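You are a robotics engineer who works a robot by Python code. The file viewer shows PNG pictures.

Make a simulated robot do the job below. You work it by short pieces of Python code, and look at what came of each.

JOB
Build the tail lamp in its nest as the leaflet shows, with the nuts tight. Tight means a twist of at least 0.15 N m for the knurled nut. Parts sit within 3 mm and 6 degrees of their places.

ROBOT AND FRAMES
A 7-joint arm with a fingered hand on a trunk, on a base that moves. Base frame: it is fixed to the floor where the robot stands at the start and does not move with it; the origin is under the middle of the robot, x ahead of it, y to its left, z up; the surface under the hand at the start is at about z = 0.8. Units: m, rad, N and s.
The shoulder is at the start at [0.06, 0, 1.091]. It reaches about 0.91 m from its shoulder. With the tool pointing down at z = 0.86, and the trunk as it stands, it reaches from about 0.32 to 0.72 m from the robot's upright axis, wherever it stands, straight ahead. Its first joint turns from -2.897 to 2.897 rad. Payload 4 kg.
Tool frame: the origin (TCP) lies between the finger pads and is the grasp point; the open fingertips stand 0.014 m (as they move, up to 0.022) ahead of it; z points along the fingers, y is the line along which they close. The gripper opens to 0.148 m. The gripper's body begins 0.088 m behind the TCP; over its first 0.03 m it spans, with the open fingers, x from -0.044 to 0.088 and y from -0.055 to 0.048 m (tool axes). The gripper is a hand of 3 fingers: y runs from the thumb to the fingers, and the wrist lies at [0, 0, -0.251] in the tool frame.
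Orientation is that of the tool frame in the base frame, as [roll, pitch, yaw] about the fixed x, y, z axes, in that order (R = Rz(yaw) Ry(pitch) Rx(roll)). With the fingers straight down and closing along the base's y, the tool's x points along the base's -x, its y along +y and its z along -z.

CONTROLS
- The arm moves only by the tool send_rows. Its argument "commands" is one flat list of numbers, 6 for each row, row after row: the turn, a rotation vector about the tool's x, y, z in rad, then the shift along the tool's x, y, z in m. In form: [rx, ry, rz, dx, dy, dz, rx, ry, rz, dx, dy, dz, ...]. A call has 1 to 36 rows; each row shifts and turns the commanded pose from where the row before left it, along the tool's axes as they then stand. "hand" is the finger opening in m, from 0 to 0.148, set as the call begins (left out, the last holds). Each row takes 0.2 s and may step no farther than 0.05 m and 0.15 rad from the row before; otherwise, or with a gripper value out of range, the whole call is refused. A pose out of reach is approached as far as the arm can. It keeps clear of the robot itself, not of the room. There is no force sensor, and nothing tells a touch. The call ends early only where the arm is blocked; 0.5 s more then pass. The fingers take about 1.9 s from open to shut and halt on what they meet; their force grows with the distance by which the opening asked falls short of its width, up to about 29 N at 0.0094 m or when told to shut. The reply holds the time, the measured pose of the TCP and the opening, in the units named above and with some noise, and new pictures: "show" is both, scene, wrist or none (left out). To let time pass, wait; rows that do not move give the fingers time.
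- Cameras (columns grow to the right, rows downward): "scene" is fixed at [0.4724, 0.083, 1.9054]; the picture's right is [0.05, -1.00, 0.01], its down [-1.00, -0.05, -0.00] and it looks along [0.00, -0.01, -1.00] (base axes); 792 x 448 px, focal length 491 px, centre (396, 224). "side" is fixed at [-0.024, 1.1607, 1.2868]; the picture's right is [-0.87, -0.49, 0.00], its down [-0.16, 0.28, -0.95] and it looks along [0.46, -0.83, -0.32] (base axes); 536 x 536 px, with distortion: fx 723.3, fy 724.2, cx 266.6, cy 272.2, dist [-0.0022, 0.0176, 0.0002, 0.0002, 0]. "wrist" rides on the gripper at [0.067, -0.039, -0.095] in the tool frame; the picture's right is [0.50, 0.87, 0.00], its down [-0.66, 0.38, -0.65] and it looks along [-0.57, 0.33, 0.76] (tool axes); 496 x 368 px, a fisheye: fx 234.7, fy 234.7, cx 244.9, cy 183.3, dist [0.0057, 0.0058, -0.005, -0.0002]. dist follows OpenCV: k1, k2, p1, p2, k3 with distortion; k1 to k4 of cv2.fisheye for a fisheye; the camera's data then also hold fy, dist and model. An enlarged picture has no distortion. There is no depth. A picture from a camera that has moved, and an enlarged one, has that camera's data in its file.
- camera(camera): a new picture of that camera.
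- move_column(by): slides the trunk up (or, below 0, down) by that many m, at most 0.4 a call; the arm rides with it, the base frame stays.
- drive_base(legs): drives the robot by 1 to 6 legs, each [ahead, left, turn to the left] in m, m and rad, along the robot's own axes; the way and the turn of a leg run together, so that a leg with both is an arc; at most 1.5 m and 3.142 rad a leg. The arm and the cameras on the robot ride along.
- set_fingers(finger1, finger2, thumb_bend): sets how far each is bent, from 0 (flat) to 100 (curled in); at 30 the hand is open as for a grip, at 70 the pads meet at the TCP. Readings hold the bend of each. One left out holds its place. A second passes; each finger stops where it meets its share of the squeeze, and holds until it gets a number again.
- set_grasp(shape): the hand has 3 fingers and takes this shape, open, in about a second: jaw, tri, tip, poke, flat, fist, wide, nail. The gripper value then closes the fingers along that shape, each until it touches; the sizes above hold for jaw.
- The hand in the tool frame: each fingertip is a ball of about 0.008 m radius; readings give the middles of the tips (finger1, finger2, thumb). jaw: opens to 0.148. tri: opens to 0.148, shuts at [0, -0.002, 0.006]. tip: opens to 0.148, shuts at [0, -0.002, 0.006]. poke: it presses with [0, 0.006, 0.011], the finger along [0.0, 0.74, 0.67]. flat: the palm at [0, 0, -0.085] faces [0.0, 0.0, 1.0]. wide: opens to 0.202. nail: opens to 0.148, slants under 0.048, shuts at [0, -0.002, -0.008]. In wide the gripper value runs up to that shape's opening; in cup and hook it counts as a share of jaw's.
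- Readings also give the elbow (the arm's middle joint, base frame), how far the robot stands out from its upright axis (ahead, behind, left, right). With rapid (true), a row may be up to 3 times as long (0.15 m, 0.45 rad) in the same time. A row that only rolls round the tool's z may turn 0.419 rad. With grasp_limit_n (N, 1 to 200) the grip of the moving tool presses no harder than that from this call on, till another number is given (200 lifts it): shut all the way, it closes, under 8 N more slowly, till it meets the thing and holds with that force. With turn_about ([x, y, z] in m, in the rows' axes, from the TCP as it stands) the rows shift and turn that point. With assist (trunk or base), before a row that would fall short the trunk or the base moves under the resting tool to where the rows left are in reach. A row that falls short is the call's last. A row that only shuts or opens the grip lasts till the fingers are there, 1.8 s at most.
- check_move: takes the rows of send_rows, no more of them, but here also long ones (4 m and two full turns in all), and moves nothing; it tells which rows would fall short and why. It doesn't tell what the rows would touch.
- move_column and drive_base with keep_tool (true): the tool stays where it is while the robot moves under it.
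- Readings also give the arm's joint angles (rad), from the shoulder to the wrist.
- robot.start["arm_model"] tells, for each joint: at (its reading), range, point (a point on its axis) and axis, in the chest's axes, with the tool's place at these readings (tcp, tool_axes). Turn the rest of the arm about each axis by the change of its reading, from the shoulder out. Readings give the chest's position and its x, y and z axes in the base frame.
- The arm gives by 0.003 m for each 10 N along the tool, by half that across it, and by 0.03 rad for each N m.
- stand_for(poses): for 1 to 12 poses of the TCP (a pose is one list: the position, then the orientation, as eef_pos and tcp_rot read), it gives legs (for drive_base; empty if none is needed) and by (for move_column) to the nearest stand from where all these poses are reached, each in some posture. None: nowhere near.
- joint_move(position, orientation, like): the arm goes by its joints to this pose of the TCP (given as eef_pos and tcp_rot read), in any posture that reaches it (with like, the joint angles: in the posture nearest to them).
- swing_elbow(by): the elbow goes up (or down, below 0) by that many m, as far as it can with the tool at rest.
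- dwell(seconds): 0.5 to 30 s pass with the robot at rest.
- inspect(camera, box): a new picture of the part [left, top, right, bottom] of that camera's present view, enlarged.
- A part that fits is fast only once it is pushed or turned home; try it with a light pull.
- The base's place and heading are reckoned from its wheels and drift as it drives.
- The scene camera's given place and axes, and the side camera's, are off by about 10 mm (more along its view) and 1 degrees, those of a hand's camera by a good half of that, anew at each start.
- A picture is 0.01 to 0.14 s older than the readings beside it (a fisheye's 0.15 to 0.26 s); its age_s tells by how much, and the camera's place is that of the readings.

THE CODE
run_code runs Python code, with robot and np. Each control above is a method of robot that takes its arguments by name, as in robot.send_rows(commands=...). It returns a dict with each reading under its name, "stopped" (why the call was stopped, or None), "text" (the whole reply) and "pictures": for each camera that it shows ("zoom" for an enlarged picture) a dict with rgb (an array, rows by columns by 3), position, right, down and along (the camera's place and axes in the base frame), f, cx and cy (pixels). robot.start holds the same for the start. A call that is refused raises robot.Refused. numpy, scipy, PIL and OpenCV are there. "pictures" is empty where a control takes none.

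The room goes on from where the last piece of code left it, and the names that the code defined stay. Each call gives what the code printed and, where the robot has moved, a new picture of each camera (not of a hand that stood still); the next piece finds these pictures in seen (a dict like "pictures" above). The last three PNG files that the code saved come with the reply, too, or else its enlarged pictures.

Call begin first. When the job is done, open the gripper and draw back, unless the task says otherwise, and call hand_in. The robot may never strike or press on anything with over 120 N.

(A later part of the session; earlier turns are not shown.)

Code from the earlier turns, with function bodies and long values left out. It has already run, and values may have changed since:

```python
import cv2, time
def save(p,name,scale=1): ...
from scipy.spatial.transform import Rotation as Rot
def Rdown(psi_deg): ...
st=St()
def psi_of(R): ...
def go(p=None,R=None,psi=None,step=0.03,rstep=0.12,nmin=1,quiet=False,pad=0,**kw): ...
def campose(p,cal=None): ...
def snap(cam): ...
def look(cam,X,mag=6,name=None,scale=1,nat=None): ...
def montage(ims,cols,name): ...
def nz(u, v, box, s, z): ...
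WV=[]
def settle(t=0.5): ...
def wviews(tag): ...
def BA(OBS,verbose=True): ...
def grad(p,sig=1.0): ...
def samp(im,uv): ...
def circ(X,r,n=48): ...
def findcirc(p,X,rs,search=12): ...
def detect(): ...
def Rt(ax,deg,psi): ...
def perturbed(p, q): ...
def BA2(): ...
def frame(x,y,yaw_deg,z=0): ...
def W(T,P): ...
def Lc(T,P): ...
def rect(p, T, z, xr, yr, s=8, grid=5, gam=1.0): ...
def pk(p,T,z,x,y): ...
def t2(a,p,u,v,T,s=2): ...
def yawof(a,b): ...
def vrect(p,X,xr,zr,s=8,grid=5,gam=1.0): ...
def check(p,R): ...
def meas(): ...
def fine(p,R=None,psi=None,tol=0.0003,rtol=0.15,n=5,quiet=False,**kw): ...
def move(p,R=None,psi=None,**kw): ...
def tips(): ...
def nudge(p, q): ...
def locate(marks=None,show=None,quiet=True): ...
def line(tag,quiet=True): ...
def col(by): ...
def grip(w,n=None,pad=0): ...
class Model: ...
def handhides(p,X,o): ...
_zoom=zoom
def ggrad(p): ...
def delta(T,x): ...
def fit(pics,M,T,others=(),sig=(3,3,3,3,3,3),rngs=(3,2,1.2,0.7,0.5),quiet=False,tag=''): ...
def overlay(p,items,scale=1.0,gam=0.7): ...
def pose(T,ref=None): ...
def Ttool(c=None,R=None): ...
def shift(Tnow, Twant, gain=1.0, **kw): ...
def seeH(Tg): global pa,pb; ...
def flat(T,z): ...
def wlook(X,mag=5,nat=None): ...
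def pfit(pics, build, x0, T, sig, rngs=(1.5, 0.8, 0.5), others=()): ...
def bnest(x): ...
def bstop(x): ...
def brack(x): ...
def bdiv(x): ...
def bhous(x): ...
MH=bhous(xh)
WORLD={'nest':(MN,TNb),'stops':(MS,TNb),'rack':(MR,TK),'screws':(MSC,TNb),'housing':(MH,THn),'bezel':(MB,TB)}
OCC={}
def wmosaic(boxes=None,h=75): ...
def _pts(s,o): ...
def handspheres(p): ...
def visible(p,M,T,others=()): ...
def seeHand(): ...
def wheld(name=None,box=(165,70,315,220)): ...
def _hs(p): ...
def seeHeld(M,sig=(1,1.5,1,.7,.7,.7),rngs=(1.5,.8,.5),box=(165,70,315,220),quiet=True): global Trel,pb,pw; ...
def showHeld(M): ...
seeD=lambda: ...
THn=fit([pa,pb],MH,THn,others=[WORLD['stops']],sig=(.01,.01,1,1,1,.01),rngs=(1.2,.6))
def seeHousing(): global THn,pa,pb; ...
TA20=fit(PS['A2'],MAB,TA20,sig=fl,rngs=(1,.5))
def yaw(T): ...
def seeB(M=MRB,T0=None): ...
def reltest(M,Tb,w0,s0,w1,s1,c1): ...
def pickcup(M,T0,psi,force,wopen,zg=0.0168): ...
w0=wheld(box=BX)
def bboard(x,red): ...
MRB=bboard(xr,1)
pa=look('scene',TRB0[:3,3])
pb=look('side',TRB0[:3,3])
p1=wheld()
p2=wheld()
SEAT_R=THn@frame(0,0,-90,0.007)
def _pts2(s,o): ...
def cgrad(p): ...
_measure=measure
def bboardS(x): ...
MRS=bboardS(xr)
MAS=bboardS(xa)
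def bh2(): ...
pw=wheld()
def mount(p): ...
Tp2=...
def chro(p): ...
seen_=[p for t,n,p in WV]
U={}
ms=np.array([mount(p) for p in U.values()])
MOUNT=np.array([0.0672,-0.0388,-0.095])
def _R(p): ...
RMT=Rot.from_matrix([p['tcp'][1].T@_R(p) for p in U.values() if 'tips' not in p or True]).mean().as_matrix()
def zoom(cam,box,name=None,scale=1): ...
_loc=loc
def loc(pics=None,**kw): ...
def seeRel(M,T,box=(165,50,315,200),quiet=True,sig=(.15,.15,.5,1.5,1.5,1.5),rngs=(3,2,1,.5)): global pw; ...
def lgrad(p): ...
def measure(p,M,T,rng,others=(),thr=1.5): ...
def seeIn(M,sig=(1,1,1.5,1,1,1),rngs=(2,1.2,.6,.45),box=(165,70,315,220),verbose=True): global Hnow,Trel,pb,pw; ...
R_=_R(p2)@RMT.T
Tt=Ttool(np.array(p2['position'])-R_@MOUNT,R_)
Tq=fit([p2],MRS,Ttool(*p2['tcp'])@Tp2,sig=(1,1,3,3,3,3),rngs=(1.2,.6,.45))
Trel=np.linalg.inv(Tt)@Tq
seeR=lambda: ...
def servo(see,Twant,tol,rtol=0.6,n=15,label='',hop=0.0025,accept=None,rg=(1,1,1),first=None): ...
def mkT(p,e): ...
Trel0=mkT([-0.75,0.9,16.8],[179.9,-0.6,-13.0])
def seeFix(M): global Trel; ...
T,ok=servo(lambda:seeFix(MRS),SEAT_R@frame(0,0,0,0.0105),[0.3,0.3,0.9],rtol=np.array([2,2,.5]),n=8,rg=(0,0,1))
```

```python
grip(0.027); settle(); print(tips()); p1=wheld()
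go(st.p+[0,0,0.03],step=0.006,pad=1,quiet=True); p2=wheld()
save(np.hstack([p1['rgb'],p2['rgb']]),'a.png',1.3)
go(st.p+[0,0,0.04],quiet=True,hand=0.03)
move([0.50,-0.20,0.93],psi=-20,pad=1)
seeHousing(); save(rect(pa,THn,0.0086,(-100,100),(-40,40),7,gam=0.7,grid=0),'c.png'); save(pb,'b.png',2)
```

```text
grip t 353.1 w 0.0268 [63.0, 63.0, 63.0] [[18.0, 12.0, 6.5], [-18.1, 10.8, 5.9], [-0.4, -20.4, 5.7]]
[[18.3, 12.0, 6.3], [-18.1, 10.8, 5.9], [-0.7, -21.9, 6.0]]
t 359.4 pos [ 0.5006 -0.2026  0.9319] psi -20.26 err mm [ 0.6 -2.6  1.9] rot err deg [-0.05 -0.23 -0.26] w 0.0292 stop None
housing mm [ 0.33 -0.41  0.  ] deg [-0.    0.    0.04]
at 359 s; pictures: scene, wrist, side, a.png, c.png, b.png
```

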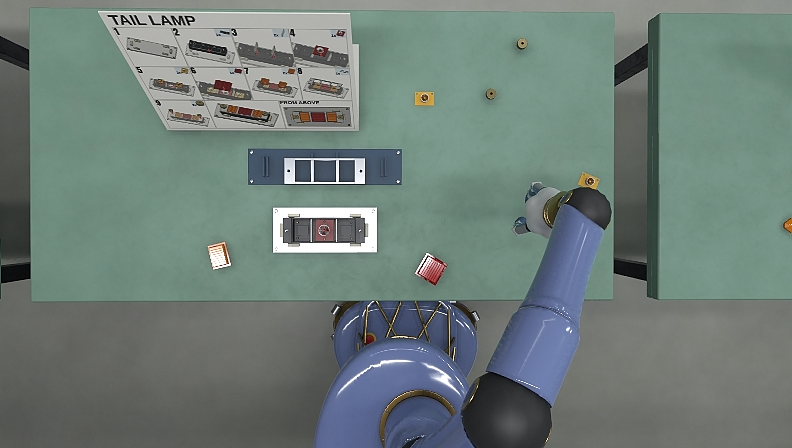

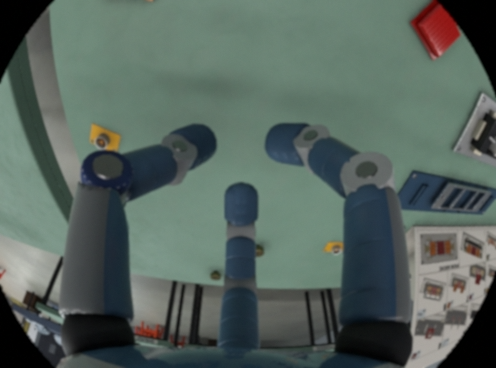

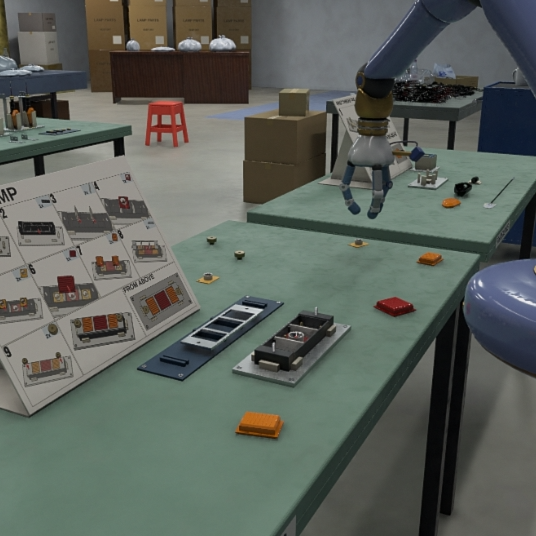

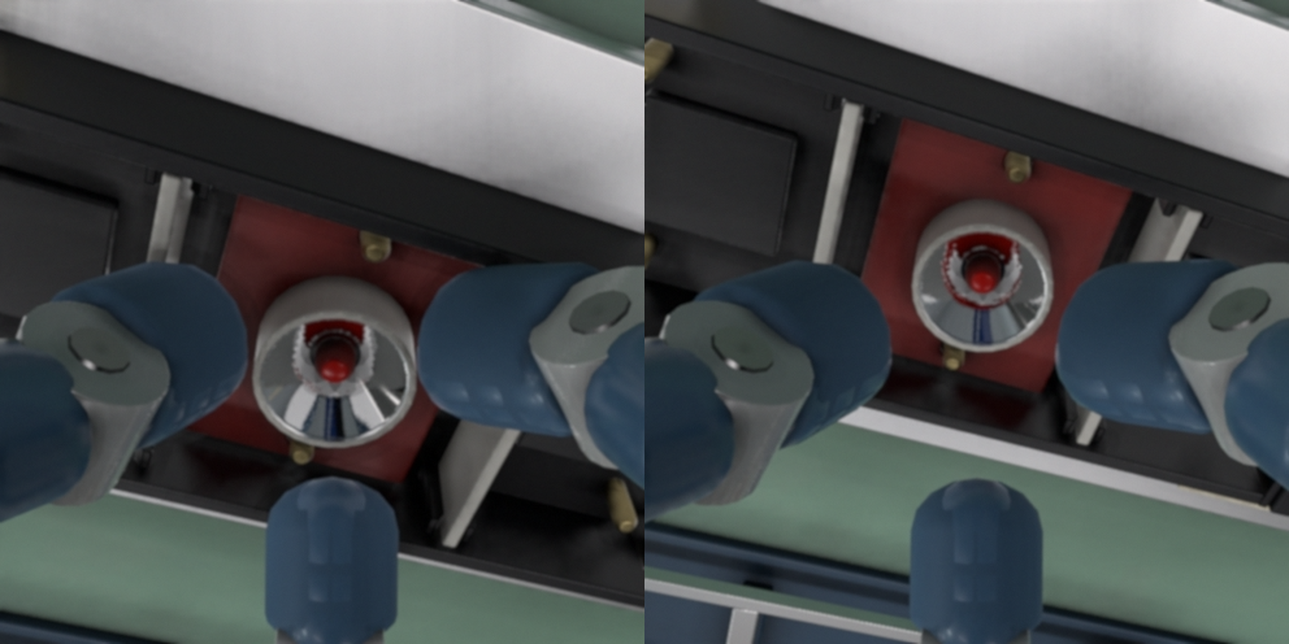

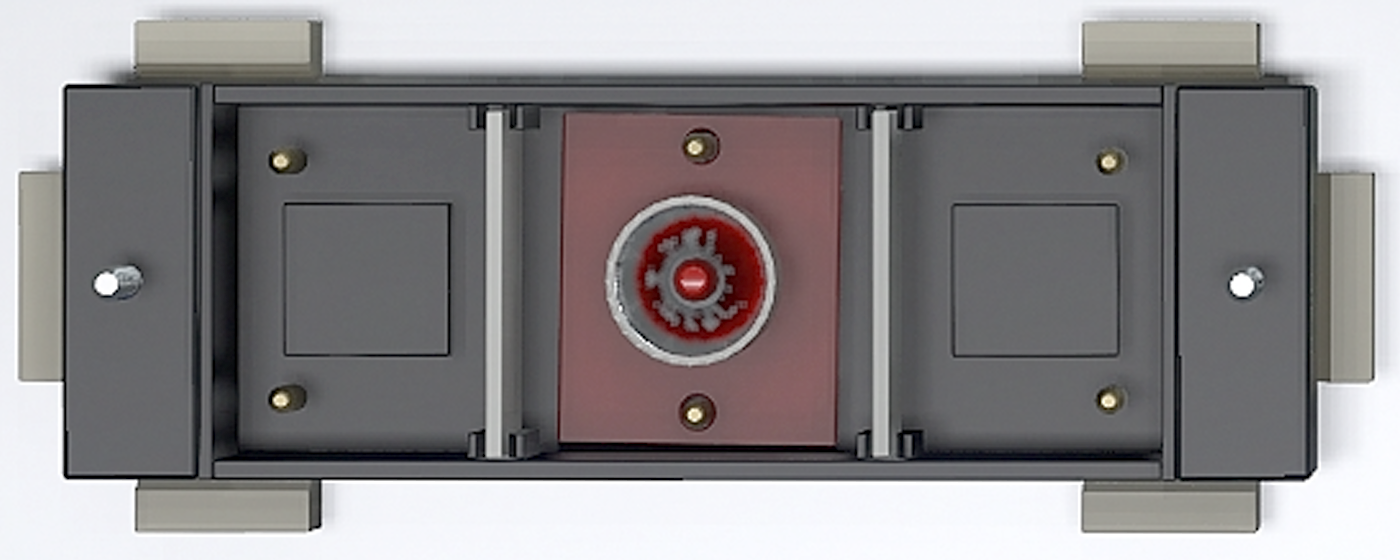

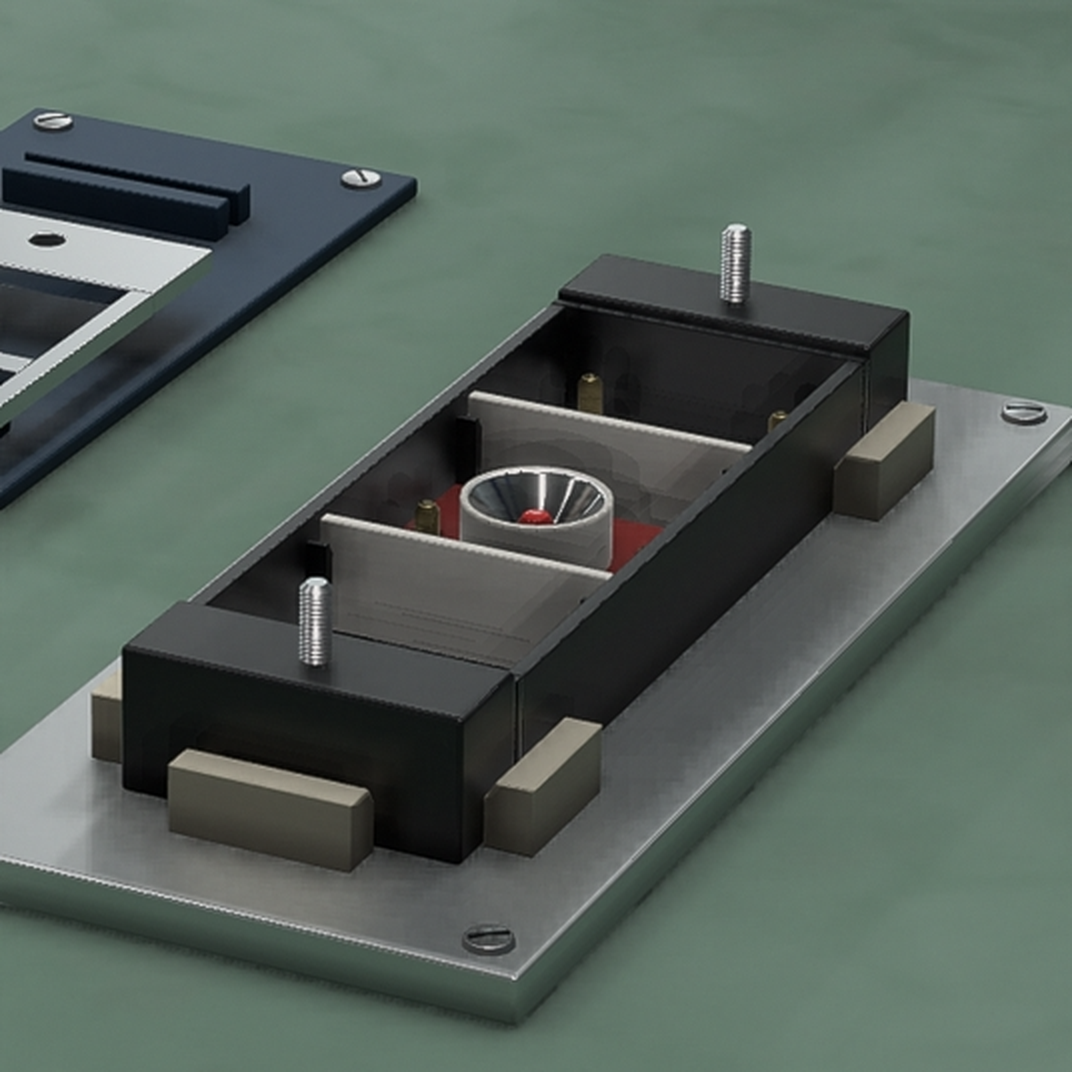

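```python
Trb=fit([pa,pb],MRS,THn@frame(0,0,-90,.007),others=[WORLD['housing']]+list(OCC.values()),sig=(1,1,1,1,1,1),rngs=(1.5,.8,.5)); print('red board',pose(Trb,THn)); OCC['redboard']=(MRB,Trb)
def findflat(M,T,z=0.8,show=None):
    pa=look('scene',T[:3,3]); pb=look('side',T[:3,3]); T=fit([pa,pb],M,flat(T,z),sig=(.01,.01,2,1,1,.01),rngs=(2,1,.5)); print(pose(T))
    if show: save(np.hstack([overlay(pa,[(M,T)])[100:348,270:520],overlay(pb,[(M,T)])[144:392,144:392]]),show,2)
    return T
move([0.50,-0.12,0.93],psi=-110,quiet=True)
TA20=findflat(MAS,TA20,show='b.png')
psB=yaw(TA20)-30
move(W(TA20,[0,0,0.08]),psi=psB,hand=0.03); move(W(TA20,[0,0,0.04]),step=0.01,pad=2); settle()
T=seeRel(MAS,TA20,quiet=False); print(pose(T,TA20)); save(overlay(pw,[(MAS,st.Ta)],1.6),'a.png')
```

```text
fit n 349 med 0.05 d deg [-0.46  0.08 -0.95] mm [-0.11 -0.08  0.25] sd [0.31 0.2  0.09] [0.02 0.03 0.11]
red board mm [-0.08  0.11  7.25] deg [ -0.46   0.07 -90.95]
 fit n 452 med 0.11 d deg [-0.   0.  -0.2] mm [0.06 0.03 0.  ] sd [0.01 0.01 0.14] [0.03 0.03 0.01]
mm [ 582.95 -364.35  800.  ] deg [  -0.      0.   -109.67]
t 364.8 pos [ 0.5822 -0.3672  0.88  ] psi -139.72 err mm [-0.7456 -2.8526 -0.0046] rot err deg [ 0.   -0.15 -0.05] w 0.0292 stop None
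t 366.0 pos [ 0.5832 -0.3656  0.841 ] psi -139.95 err mm [ 0.2546 -1.253   0.9954] rot err deg [-0.04 -0.18 -0.28] w 0.0292 stop None
 fit n 245 med 0.09 d deg [0.01 0.18 0.18] mm [-0.07  0.08 -1.23] sd [0.14 0.13 0.13] [0.12 0.03 0.21]
mm [ 0.59  1.3  41.48] deg [179.66  -0.03 149.45]
at 367 s; pictures: scene, wrist, side, b.png, a.png
```

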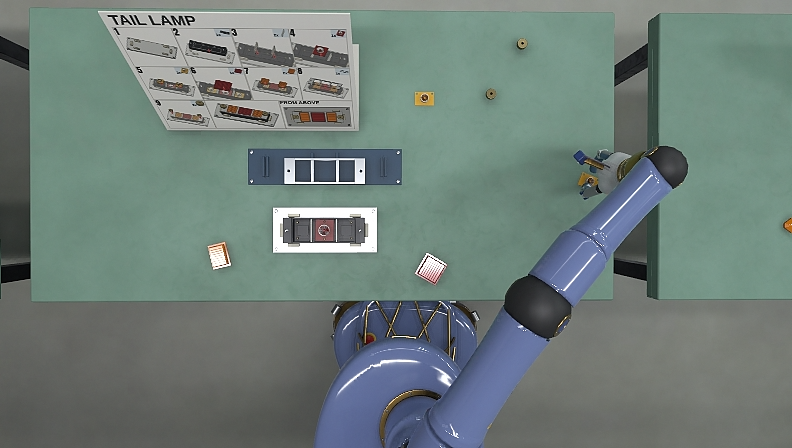

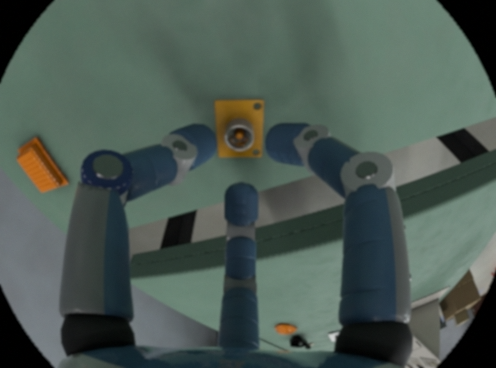

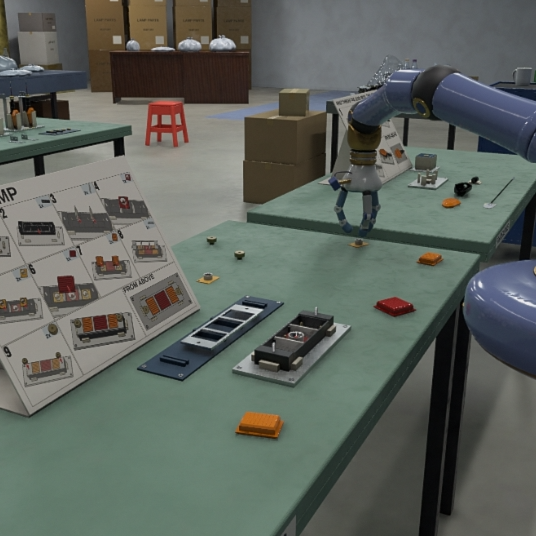

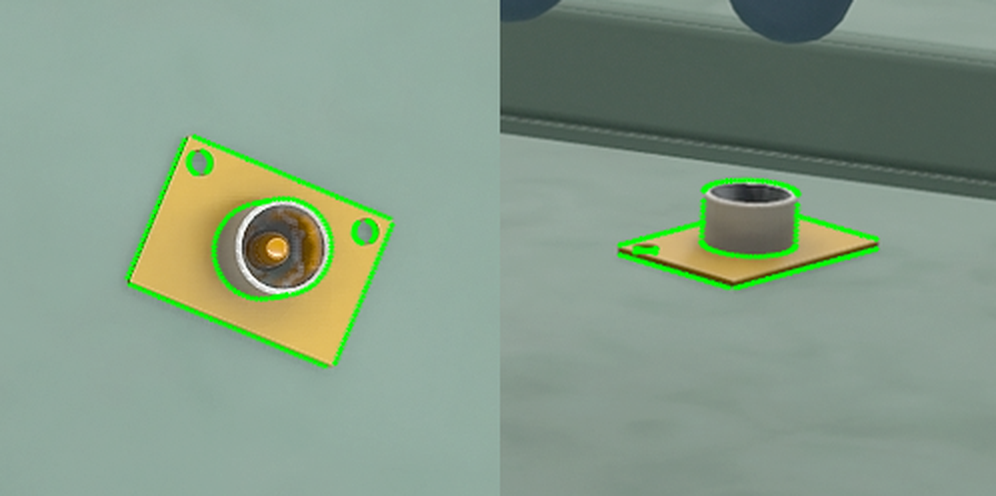

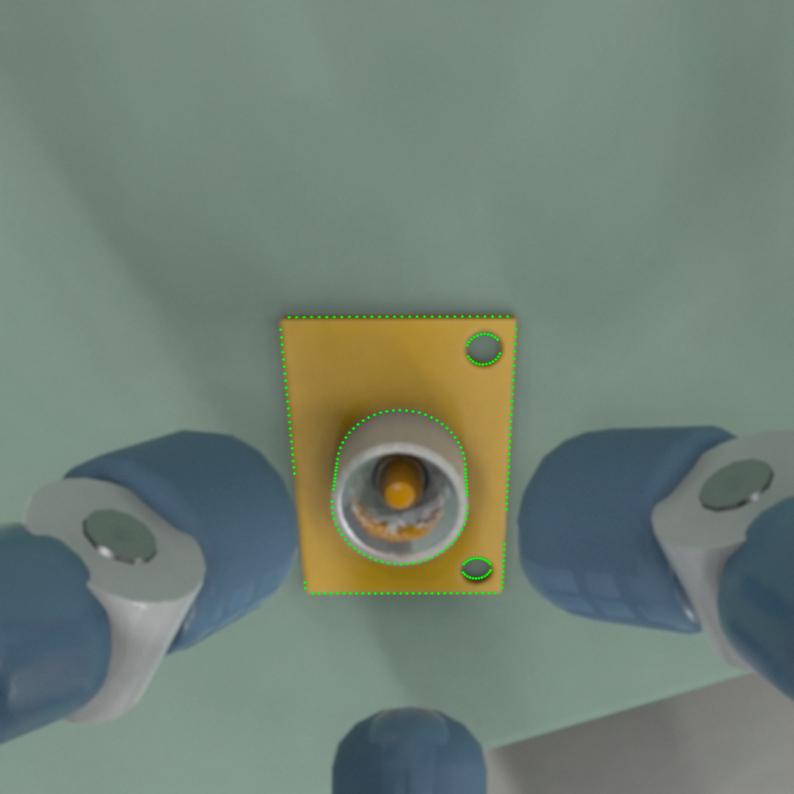

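```python
def pickcup(M,T0,psi,force,wopen,zg=0.0170):
    global Trel
    G=W(T0,[0,0,zg]); move(G,psi=psi,step=0.004,pad=2,hand=wopen,quiet=True)
    def see():
        settle(0.5); T=seeRel(M,T0,sig=(.1,.1,.5,1.5,1.5,.4),rngs=(3,2,1,.6,.45),box=(165,70,315,220)); print('   read z',st.r['eef_pos'][2]); return T
    T,ok=servo(see,Ttool(G,Rdown(psi)),[0.8,0.8,0.55],rtol=1.5,n=10,rg=(0,0,0))
    Trel=np.linalg.inv(T)@T0
    grip(0.0,force); settle(1.0); print(st.r['gripper_width'],st.r['bend'],tips())
def inhand(M,name=None):
    global Trel
    settle(0.5); p=wheld(); Tt=Ttool(*p['tcp']); s=look('side',Tt[:3,3]-[0,0,.012])
    Tq=fit([p],M,Tt@Trel,sig=(2,2,4,2,2,.7),rngs=(3,2,1.2,.6,.45)); Trel=np.linalg.inv(Tt)@Tq; print('in hand',pose(Trel),tips())
    if name: save(np.hstack([overlay(p,[(M,Tq)],1.4),overlay(s,[(M,Tq)],1.4)[28:722,28:722]]),name)
    return Trel.copy()
pickcup(MAS,TA20,psB,2,0.03)
go(st.p+[0,0,0.008],step=0.002,pad=2); inhand(MAS,'a.png')
go(st.p+[0,0,0.04],step=0.01); Trel0=inhand(MAS,'b.png')
```

```text
read z 0.8183
 0 e mm [-0.22  1.4  -1.06] deg [-0.36 -0.01  0.64] 
   read z 0.8181
 1 e mm [-0.21 -0.04 -1.11] deg [-0.39  0.16  0.63] 
   read z 0.8172
 2 e mm [-0.01  0.42 -0.1 ] deg [-0.28  0.06  0.7 ] OK
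grip t 373.3 w 0.0147 [65.0, 66.0, 66.0] [[13.8, 8.0, 5.7], [-12.2, 6.7, 6.1], [0.0, -14.9, 6.5]]
0.0148 [65.0, 66.0, 66.0] [[13.8, 8.0, 5.7], [-12.2, 6.7, 6.1], [0.0, -14.9, 6.5]]
t 375.6 pos [ 0.5822 -0.364   0.8269] psi -139.95 err mm [-0.2538 -0.6729  3.3026] rot err deg [-0.04 -0.18 -0.28] w 0.0148 stop None
 fit n 106 med 0.04 d deg [-0.74 -0.78  0.13] mm [0.73 0.91 0.07] sd [0.58 0.4  0.19] [0.22 0.06 0.33]
in hand mm [-0.18  0.65 17.03] deg [178.99   0.69 149.15] [[13.8, 8.0, 5.7], [-12.2, 6.7, 6.1], [0.0, -14.9, 6.5]]
t 377.3 pos [ 0.5815 -0.3635  0.8657] psi -139.95 err mm [-0.9538 -0.1729  2.1026] rot err deg [-0.13 -0.26 -0.28] w 0.0149 stop None
 fit n 99 med 0.05 d deg [ 0.06  0.02 -0.18] mm [ 0.39  0.03 -0.5 ] sd [0.58 0.42 0.2 ] [0.23 0.06 0.36]
in hand mm [-0.51  0.87 17.53] deg [179.05   0.67 149.33] [[13.8, 8.0, 5.7], [-12.2, 6.7, 6.1], [0.0, -14.9, 6.5]]
at 378 s; pictures: scene, wrist, side, a.png, b.png
```

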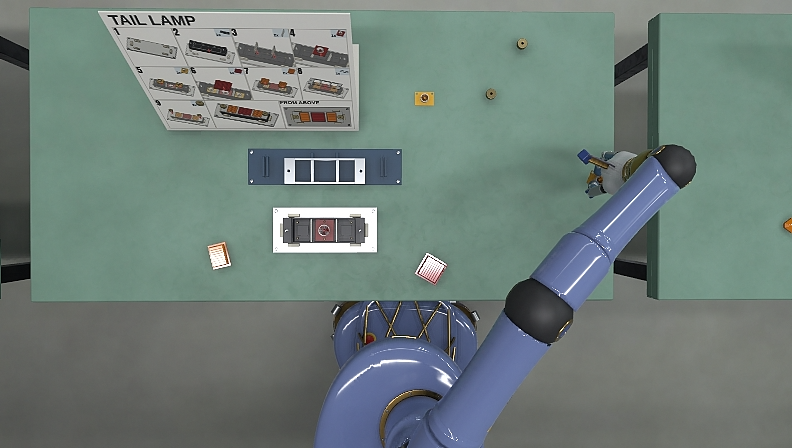

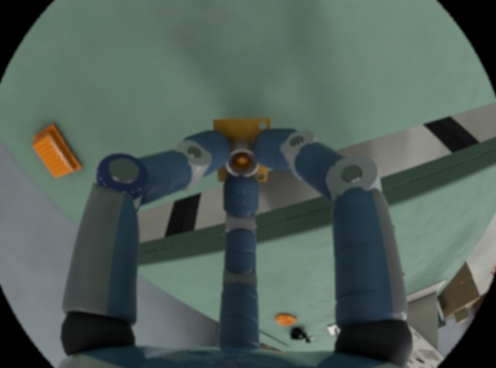

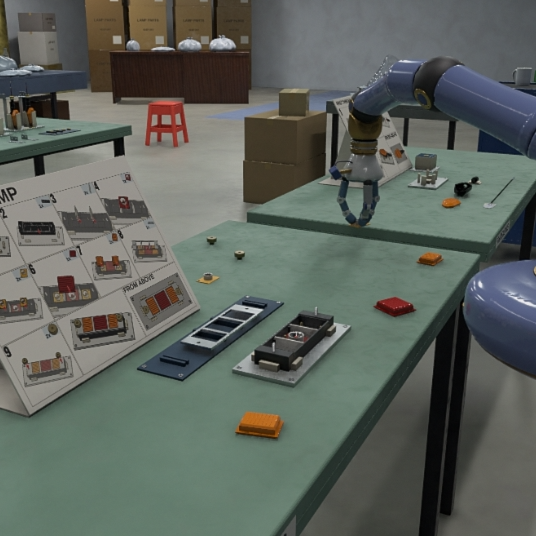

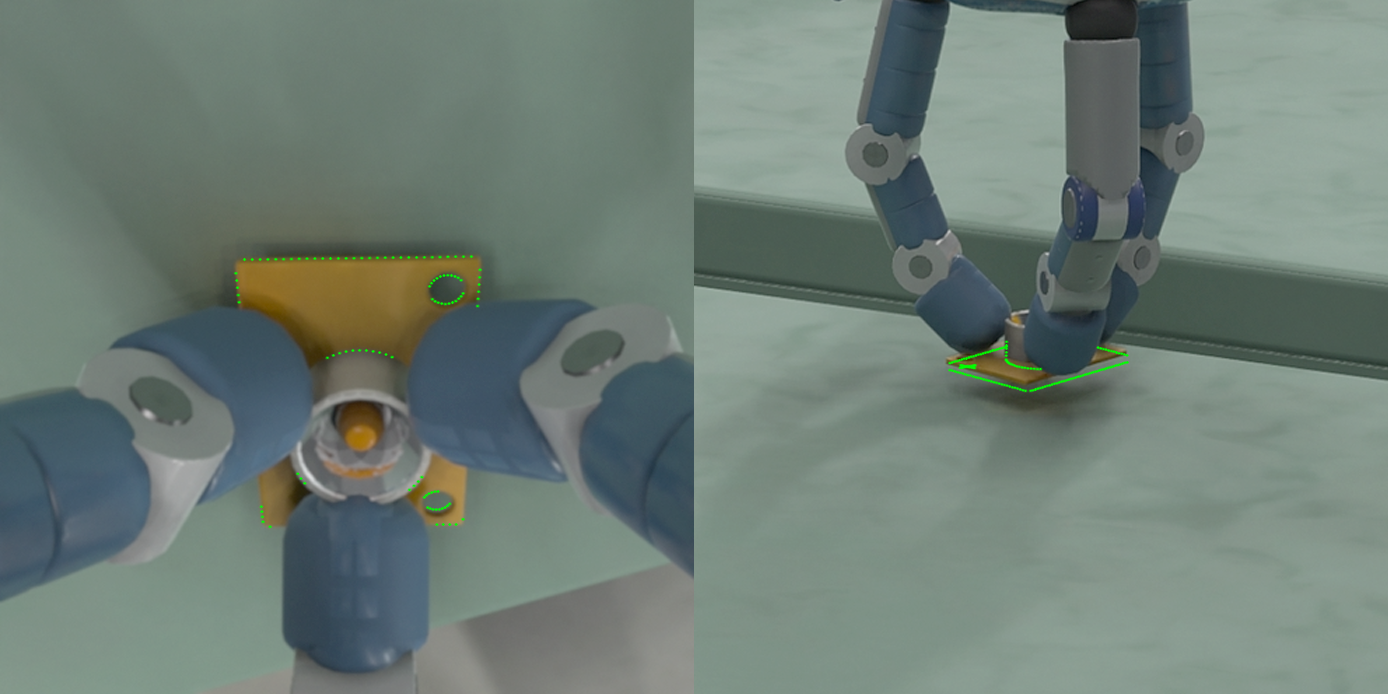

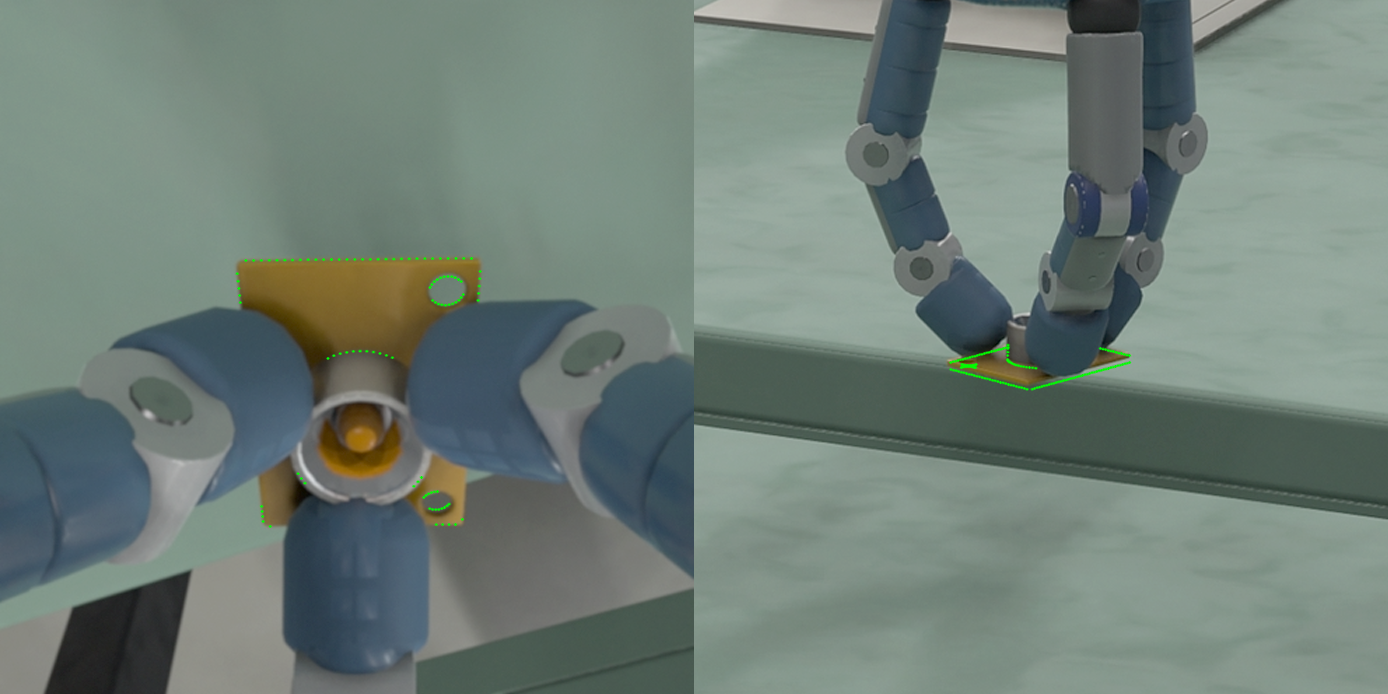

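```python
SEAT_L=THn@frame(-0.0478,0,90,0.0072)
def levelrel(Trel):
    # same place in the hand, ignoring the small tilt
    T=Trel.copy(); e=Rot.from_matrix(T[:3,:3]).as_euler('xyz',degrees=True); T[:3,:3]=Rot.from_euler('xyz',[180,0,e[2]],degrees=True).as_matrix(); return T
Tw=SEAT_L@frame(0,0,0,0.034)@np.linalg.inv(levelrel(Trel)); print(psi_of(Tw[:3,:3]))
move([0.52,-0.20,0.90],psi=-100,step=0.02,quiet=True); move([Tw[0,3],Tw[1,3],0.90],R=Tw[:3,:3],step=0.02,quiet=True)
move(Tw[:3,3],step=0.008,pad=2)
T=seeIn(MAS); print(pose(T,SEAT_L)); Ra=Trel.copy()
shift(T,SEAT_L@frame(0,0,0,0.021),pad=2); T=seeIn(MAS); print(pose(T,SEAT_L)); Rb=Trel.copy()
showHeld(MAS)
```

```text
-27.804982700435094
t 386.7 pos [0.4431 0.2672 0.8666] psi -28.17 err mm [ 0.814  -0.3542 -0.136 ] rot err deg [-0.06 -0.17 -0.36] w 0.0149 stop None
      housing [0.07 0.08] rel mm [-0.09  0.63 16.78] deg [179.15  -0.34 148.58] tips [[13.8, 8.0, 5.7], [-12.2, 6.7, 6.1], [0.0, -14.9, 6.5]]
mm [ 0.62 -0.59 35.07] deg [-1.08  0.32  0.43]
      housing [0.11 0.08] rel mm [-0.05  0.7  16.79] deg [179.18  -0.44 148.84] tips [[13.8, 8.0, 5.7], [-12.2, 6.7, 6.1], [0.0, -14.9, 6.5]]
mm [ 0.99 -0.11 20.56] deg [0.07 0.15 0.12]
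at 389 s; pictures: scene, wrist, side, a.png, b.png
```

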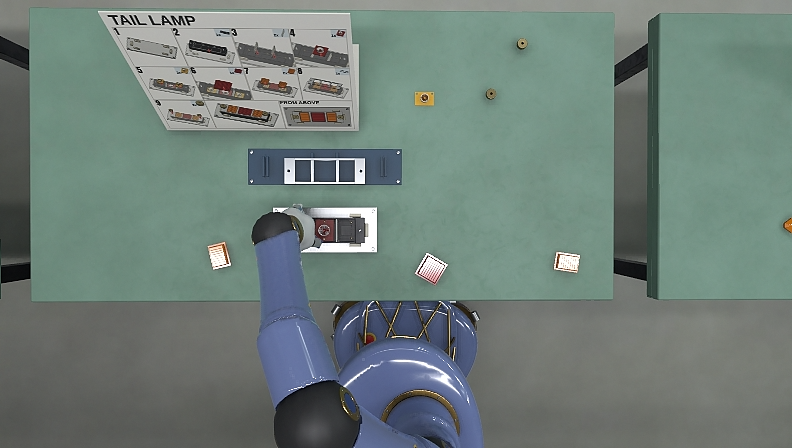

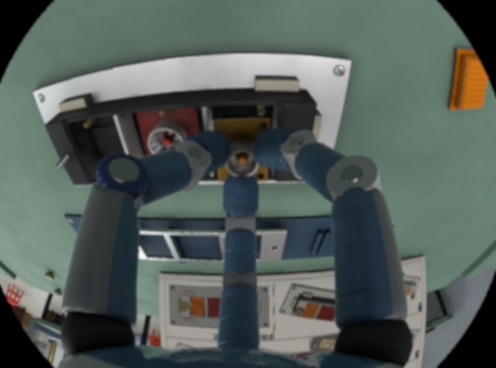

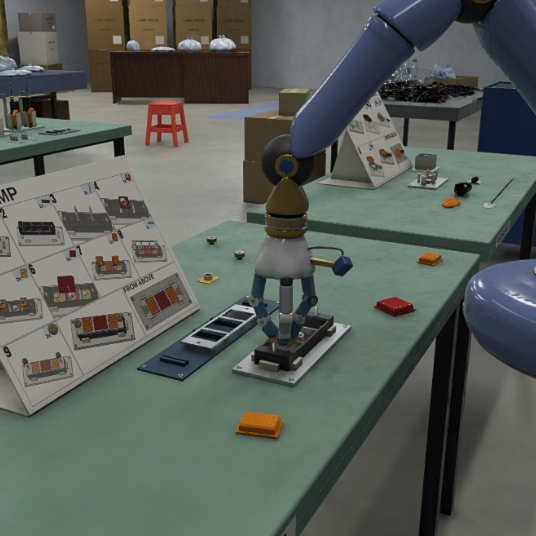

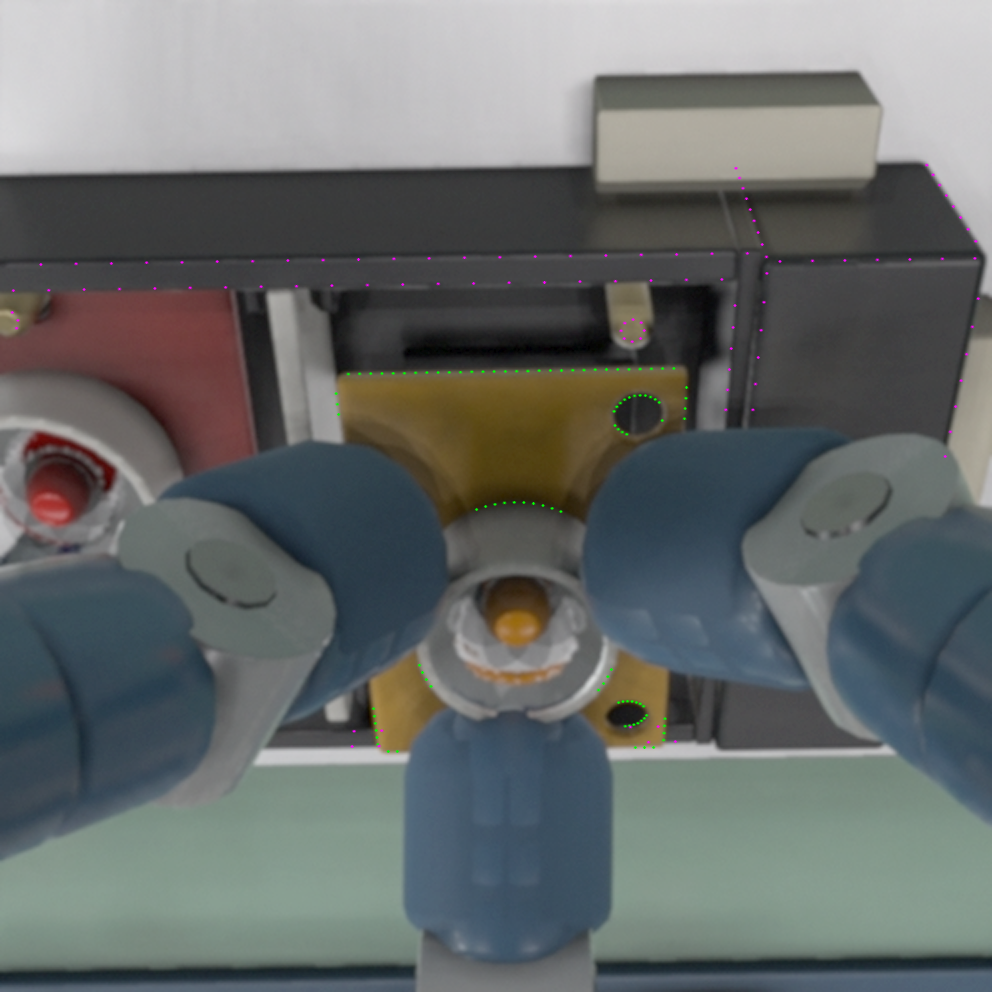

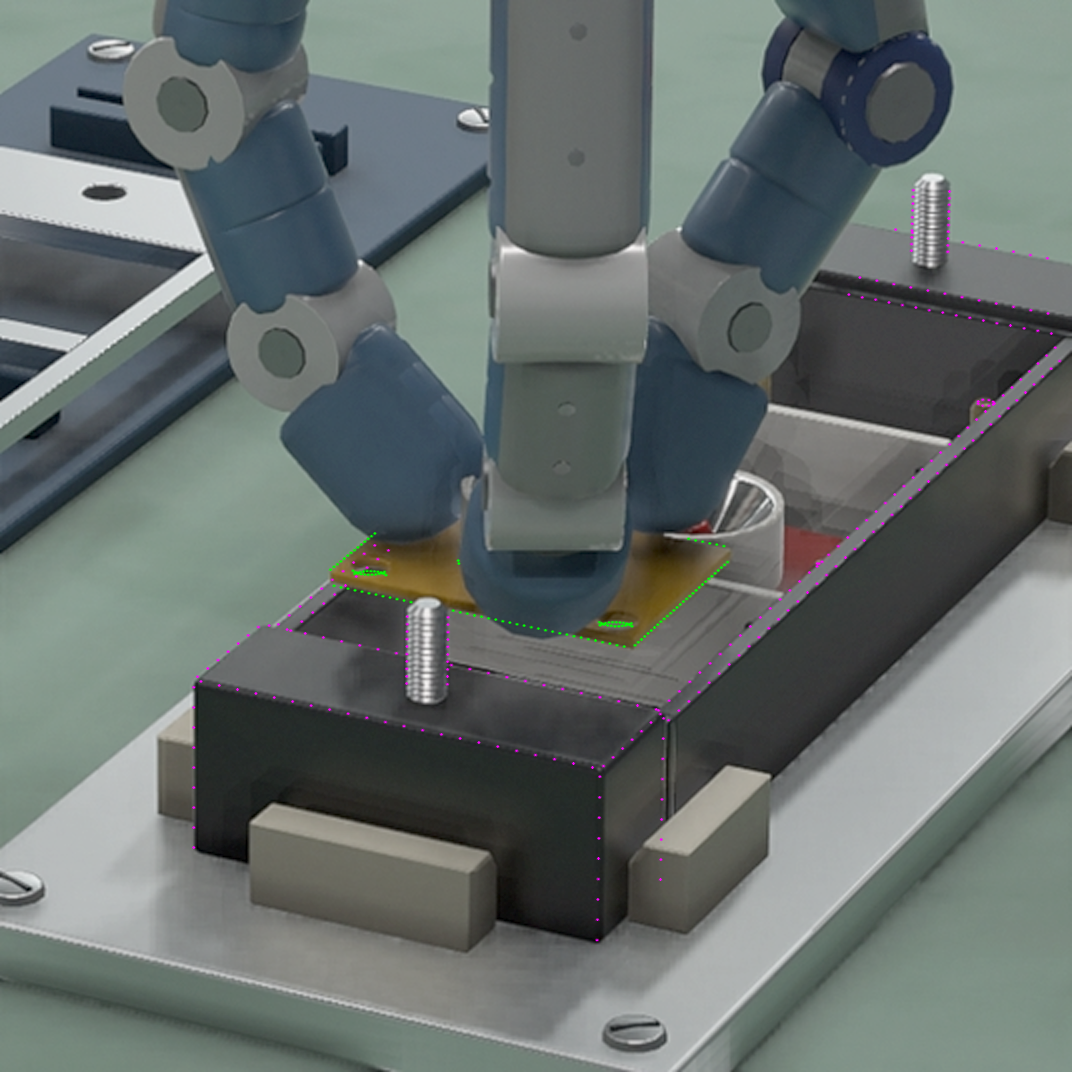

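```python
Trel0=mkT([-0.07,0.67,16.8],[179.15,-0.35,148.75])
shift(T,SEAT_L@frame(0,0,0,0.0125),pad=2,step=0.003)
T,ok=servo(lambda:seeFix(MAS),SEAT_L@frame(0,0,0,0.0112),[0.3,0.3,0.9],rtol=np.array([2,2,.5]),n=10,rg=(0,0,1))
showHeld(MAS)
```

```text
housing [0.12 0.12] rel mm [-0.01  0.68 16.7 ] deg [179.17  -0.34 148.68] tips [[13.8, 8.0, 5.7], [-12.2, 6.7, 6.1], [0.0, -14.9, 6.5]]
 0 e mm [-0.16  0.41  2.06] deg [ 0.21 -0.28 -0.08] 
      housing [0.14 0.14] rel mm [-0.06  0.72 16.81] deg [179.19  -0.28 148.72] tips [[13.8, 8.0, 5.7], [-12.2, 6.7, 6.1], [0.0, -14.9, 6.5]]
 1 e mm [-0.02  0.55 -0.33] deg [ 0.27 -0.36 -0.1 ] 
      housing [0.16 0.17] rel mm [-0.14  0.74 16.9 ] deg [179.15  -0.29 148.72] tips [[13.8, 8.0, 5.7], [-12.2, 6.7, 6.1], [0.0, -14.9, 6.5]]
 2 e mm [-0.34 -0.62  0.38] deg [ 0.17 -0.33 -0.13] 
      housing [0.17 0.18] rel mm [-0.13  0.76 16.87] deg [179.12  -0.34 148.67] tips [[13.8, 8.0, 5.7], [-12.2, 6.7, 6.1], [0.0, -14.9, 6.5]]
 3 e mm [-0.01 -0.96  0.02] deg [ 0.18 -0.28 -0.07] 
      housing [0.18 0.2 ] rel mm [-0.06  0.73 16.77] deg [179.12  -0.35 148.63] tips [[13.8, 8.0, 5.7], [-12.2, 6.7, 6.1], [0.0, -14.9, 6.5]]
 4 e mm [ 0.09 -0.66  0.07] deg [ 0.16 -0.27 -0.02] 
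      housing [0.2  0.16] rel mm [ 0.    0.7  16.72] deg [179.19  -0.34 148.61] tips [[13.8, 8.0, 5.7], [-12.2, 6.7, 6.1], [0.0, -14.9, 6.5]]
 5 e mm [-0.27 -0.39 -0.19] deg [ 0.22 -0.27 -0.  ] 
      housing [0.21 0.2 ] rel mm [-0.03  0.75 16.75] deg [179.14  -0.37 148.55] tips [[13.8, 8.0, 5.7], [-12.2, 6.7, 6.1], [0.0, -14.9, 6.5]]
 6 e mm [-0.05 -0.07  0.33] deg [ 0.15 -0.25  0.03] OK
at 400 s; pictures: scene, wrist, side, a.png, b.png
```

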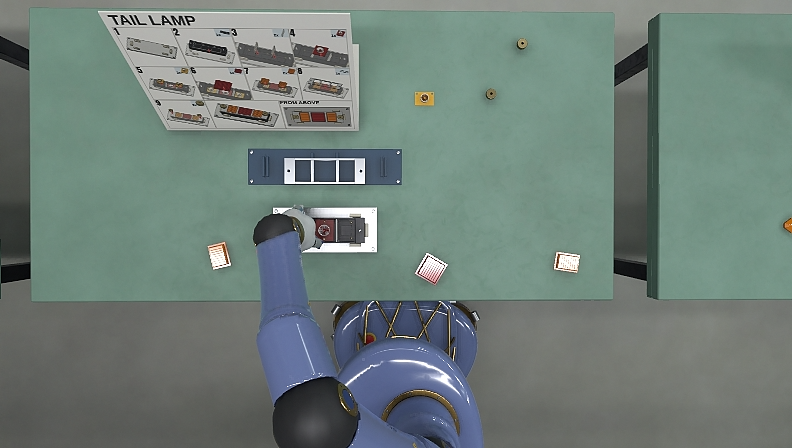

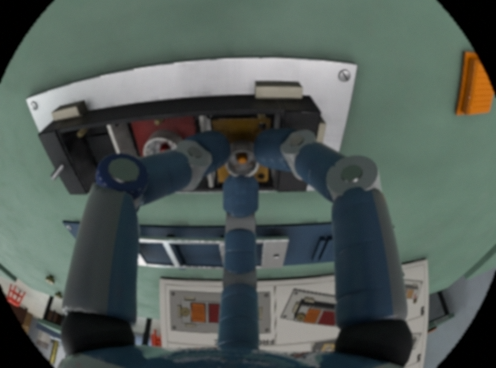

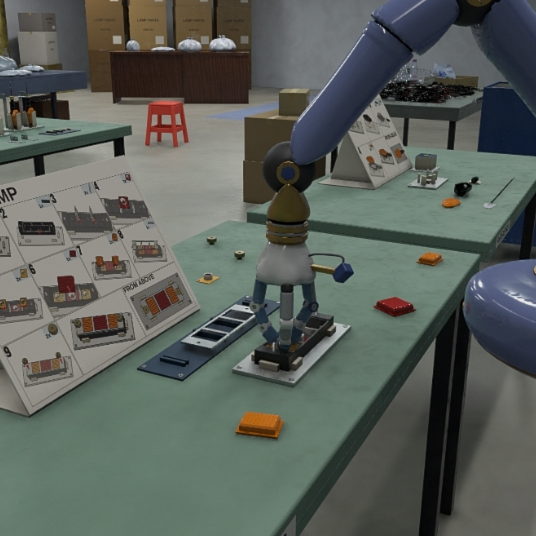

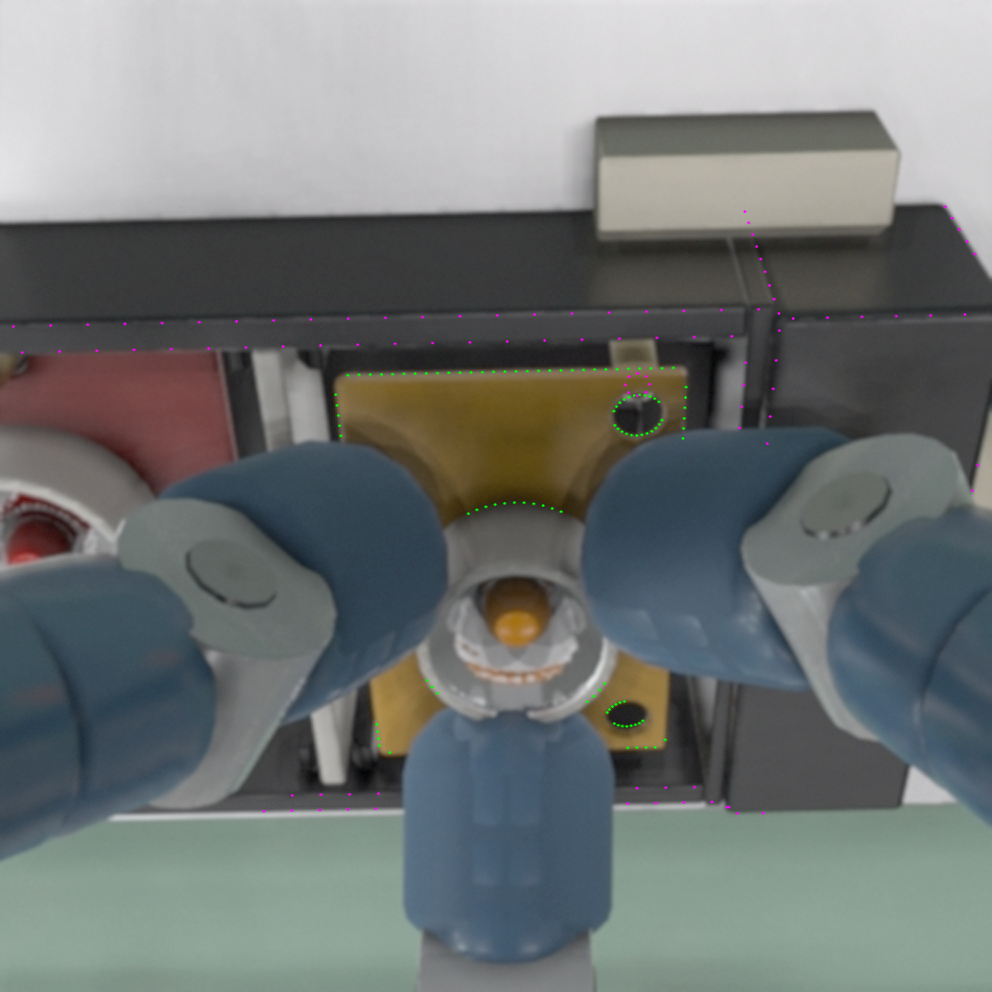

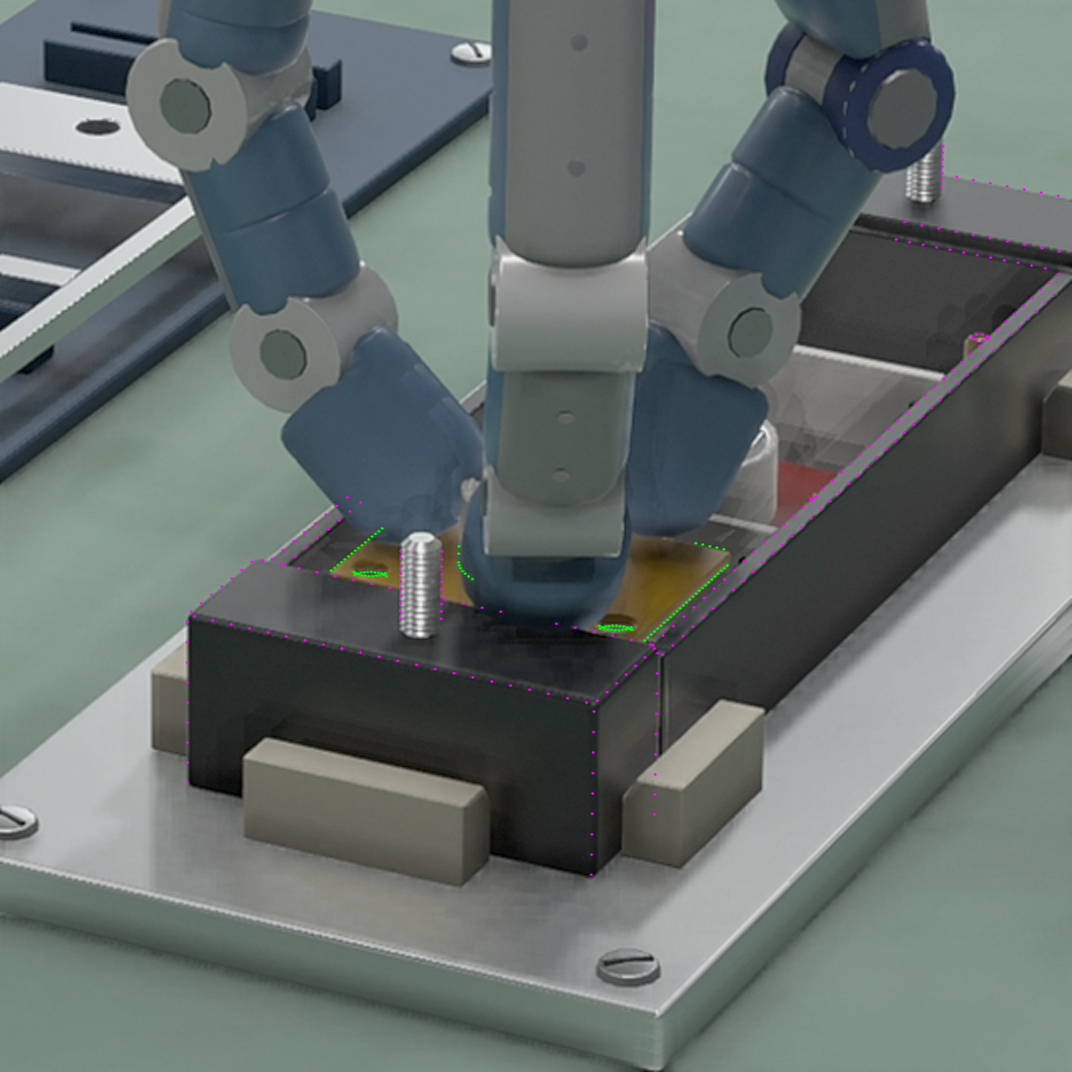

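```python
grip(0.022); settle(); print(tips()); p1=wheld()
go(st.p+[0,0,0.03],step=0.006,pad=1,quiet=True); settle(); p2=wheld()
save(np.hstack([p1['rgb'],p2['rgb']]),'a.png',1.3)
go(st.p+[0,0,0.04],quiet=True,hand=0.03)
move([0.55,-0.08,0.93],psi=0,pad=1)
seeHousing(); save(rect(pa,THn,0.0086,(-100,100),(-40,40),7,gam=0.7,grid=0),'c.png'); save(pb['rgb'][100:400],'b.png',2)
```

```text
grip t 401.7 w 0.0231 [64.0, 64.0, 63.0] [[16.6, 9.5, 6.2], [-15.9, 9.1, 5.7], [0.5, -18.8, 4.2]]
[[17.6, 10.5, 5.9], [-15.9, 9.1, 5.7], [0.1, -17.6, 6.0]]
t 408.3 pos [ 0.5529 -0.082   0.9306] psi -0.21 err mm [ 2.9 -2.   0.6] rot err deg [-0.32 -0.23 -0.21] w 0.0285 stop None
housing mm [ 0.59 -0.43  0.  ] deg [-0.    0.01  0.04]
at 408 s; pictures: scene, wrist, side, a.png, c.png, b.png
```

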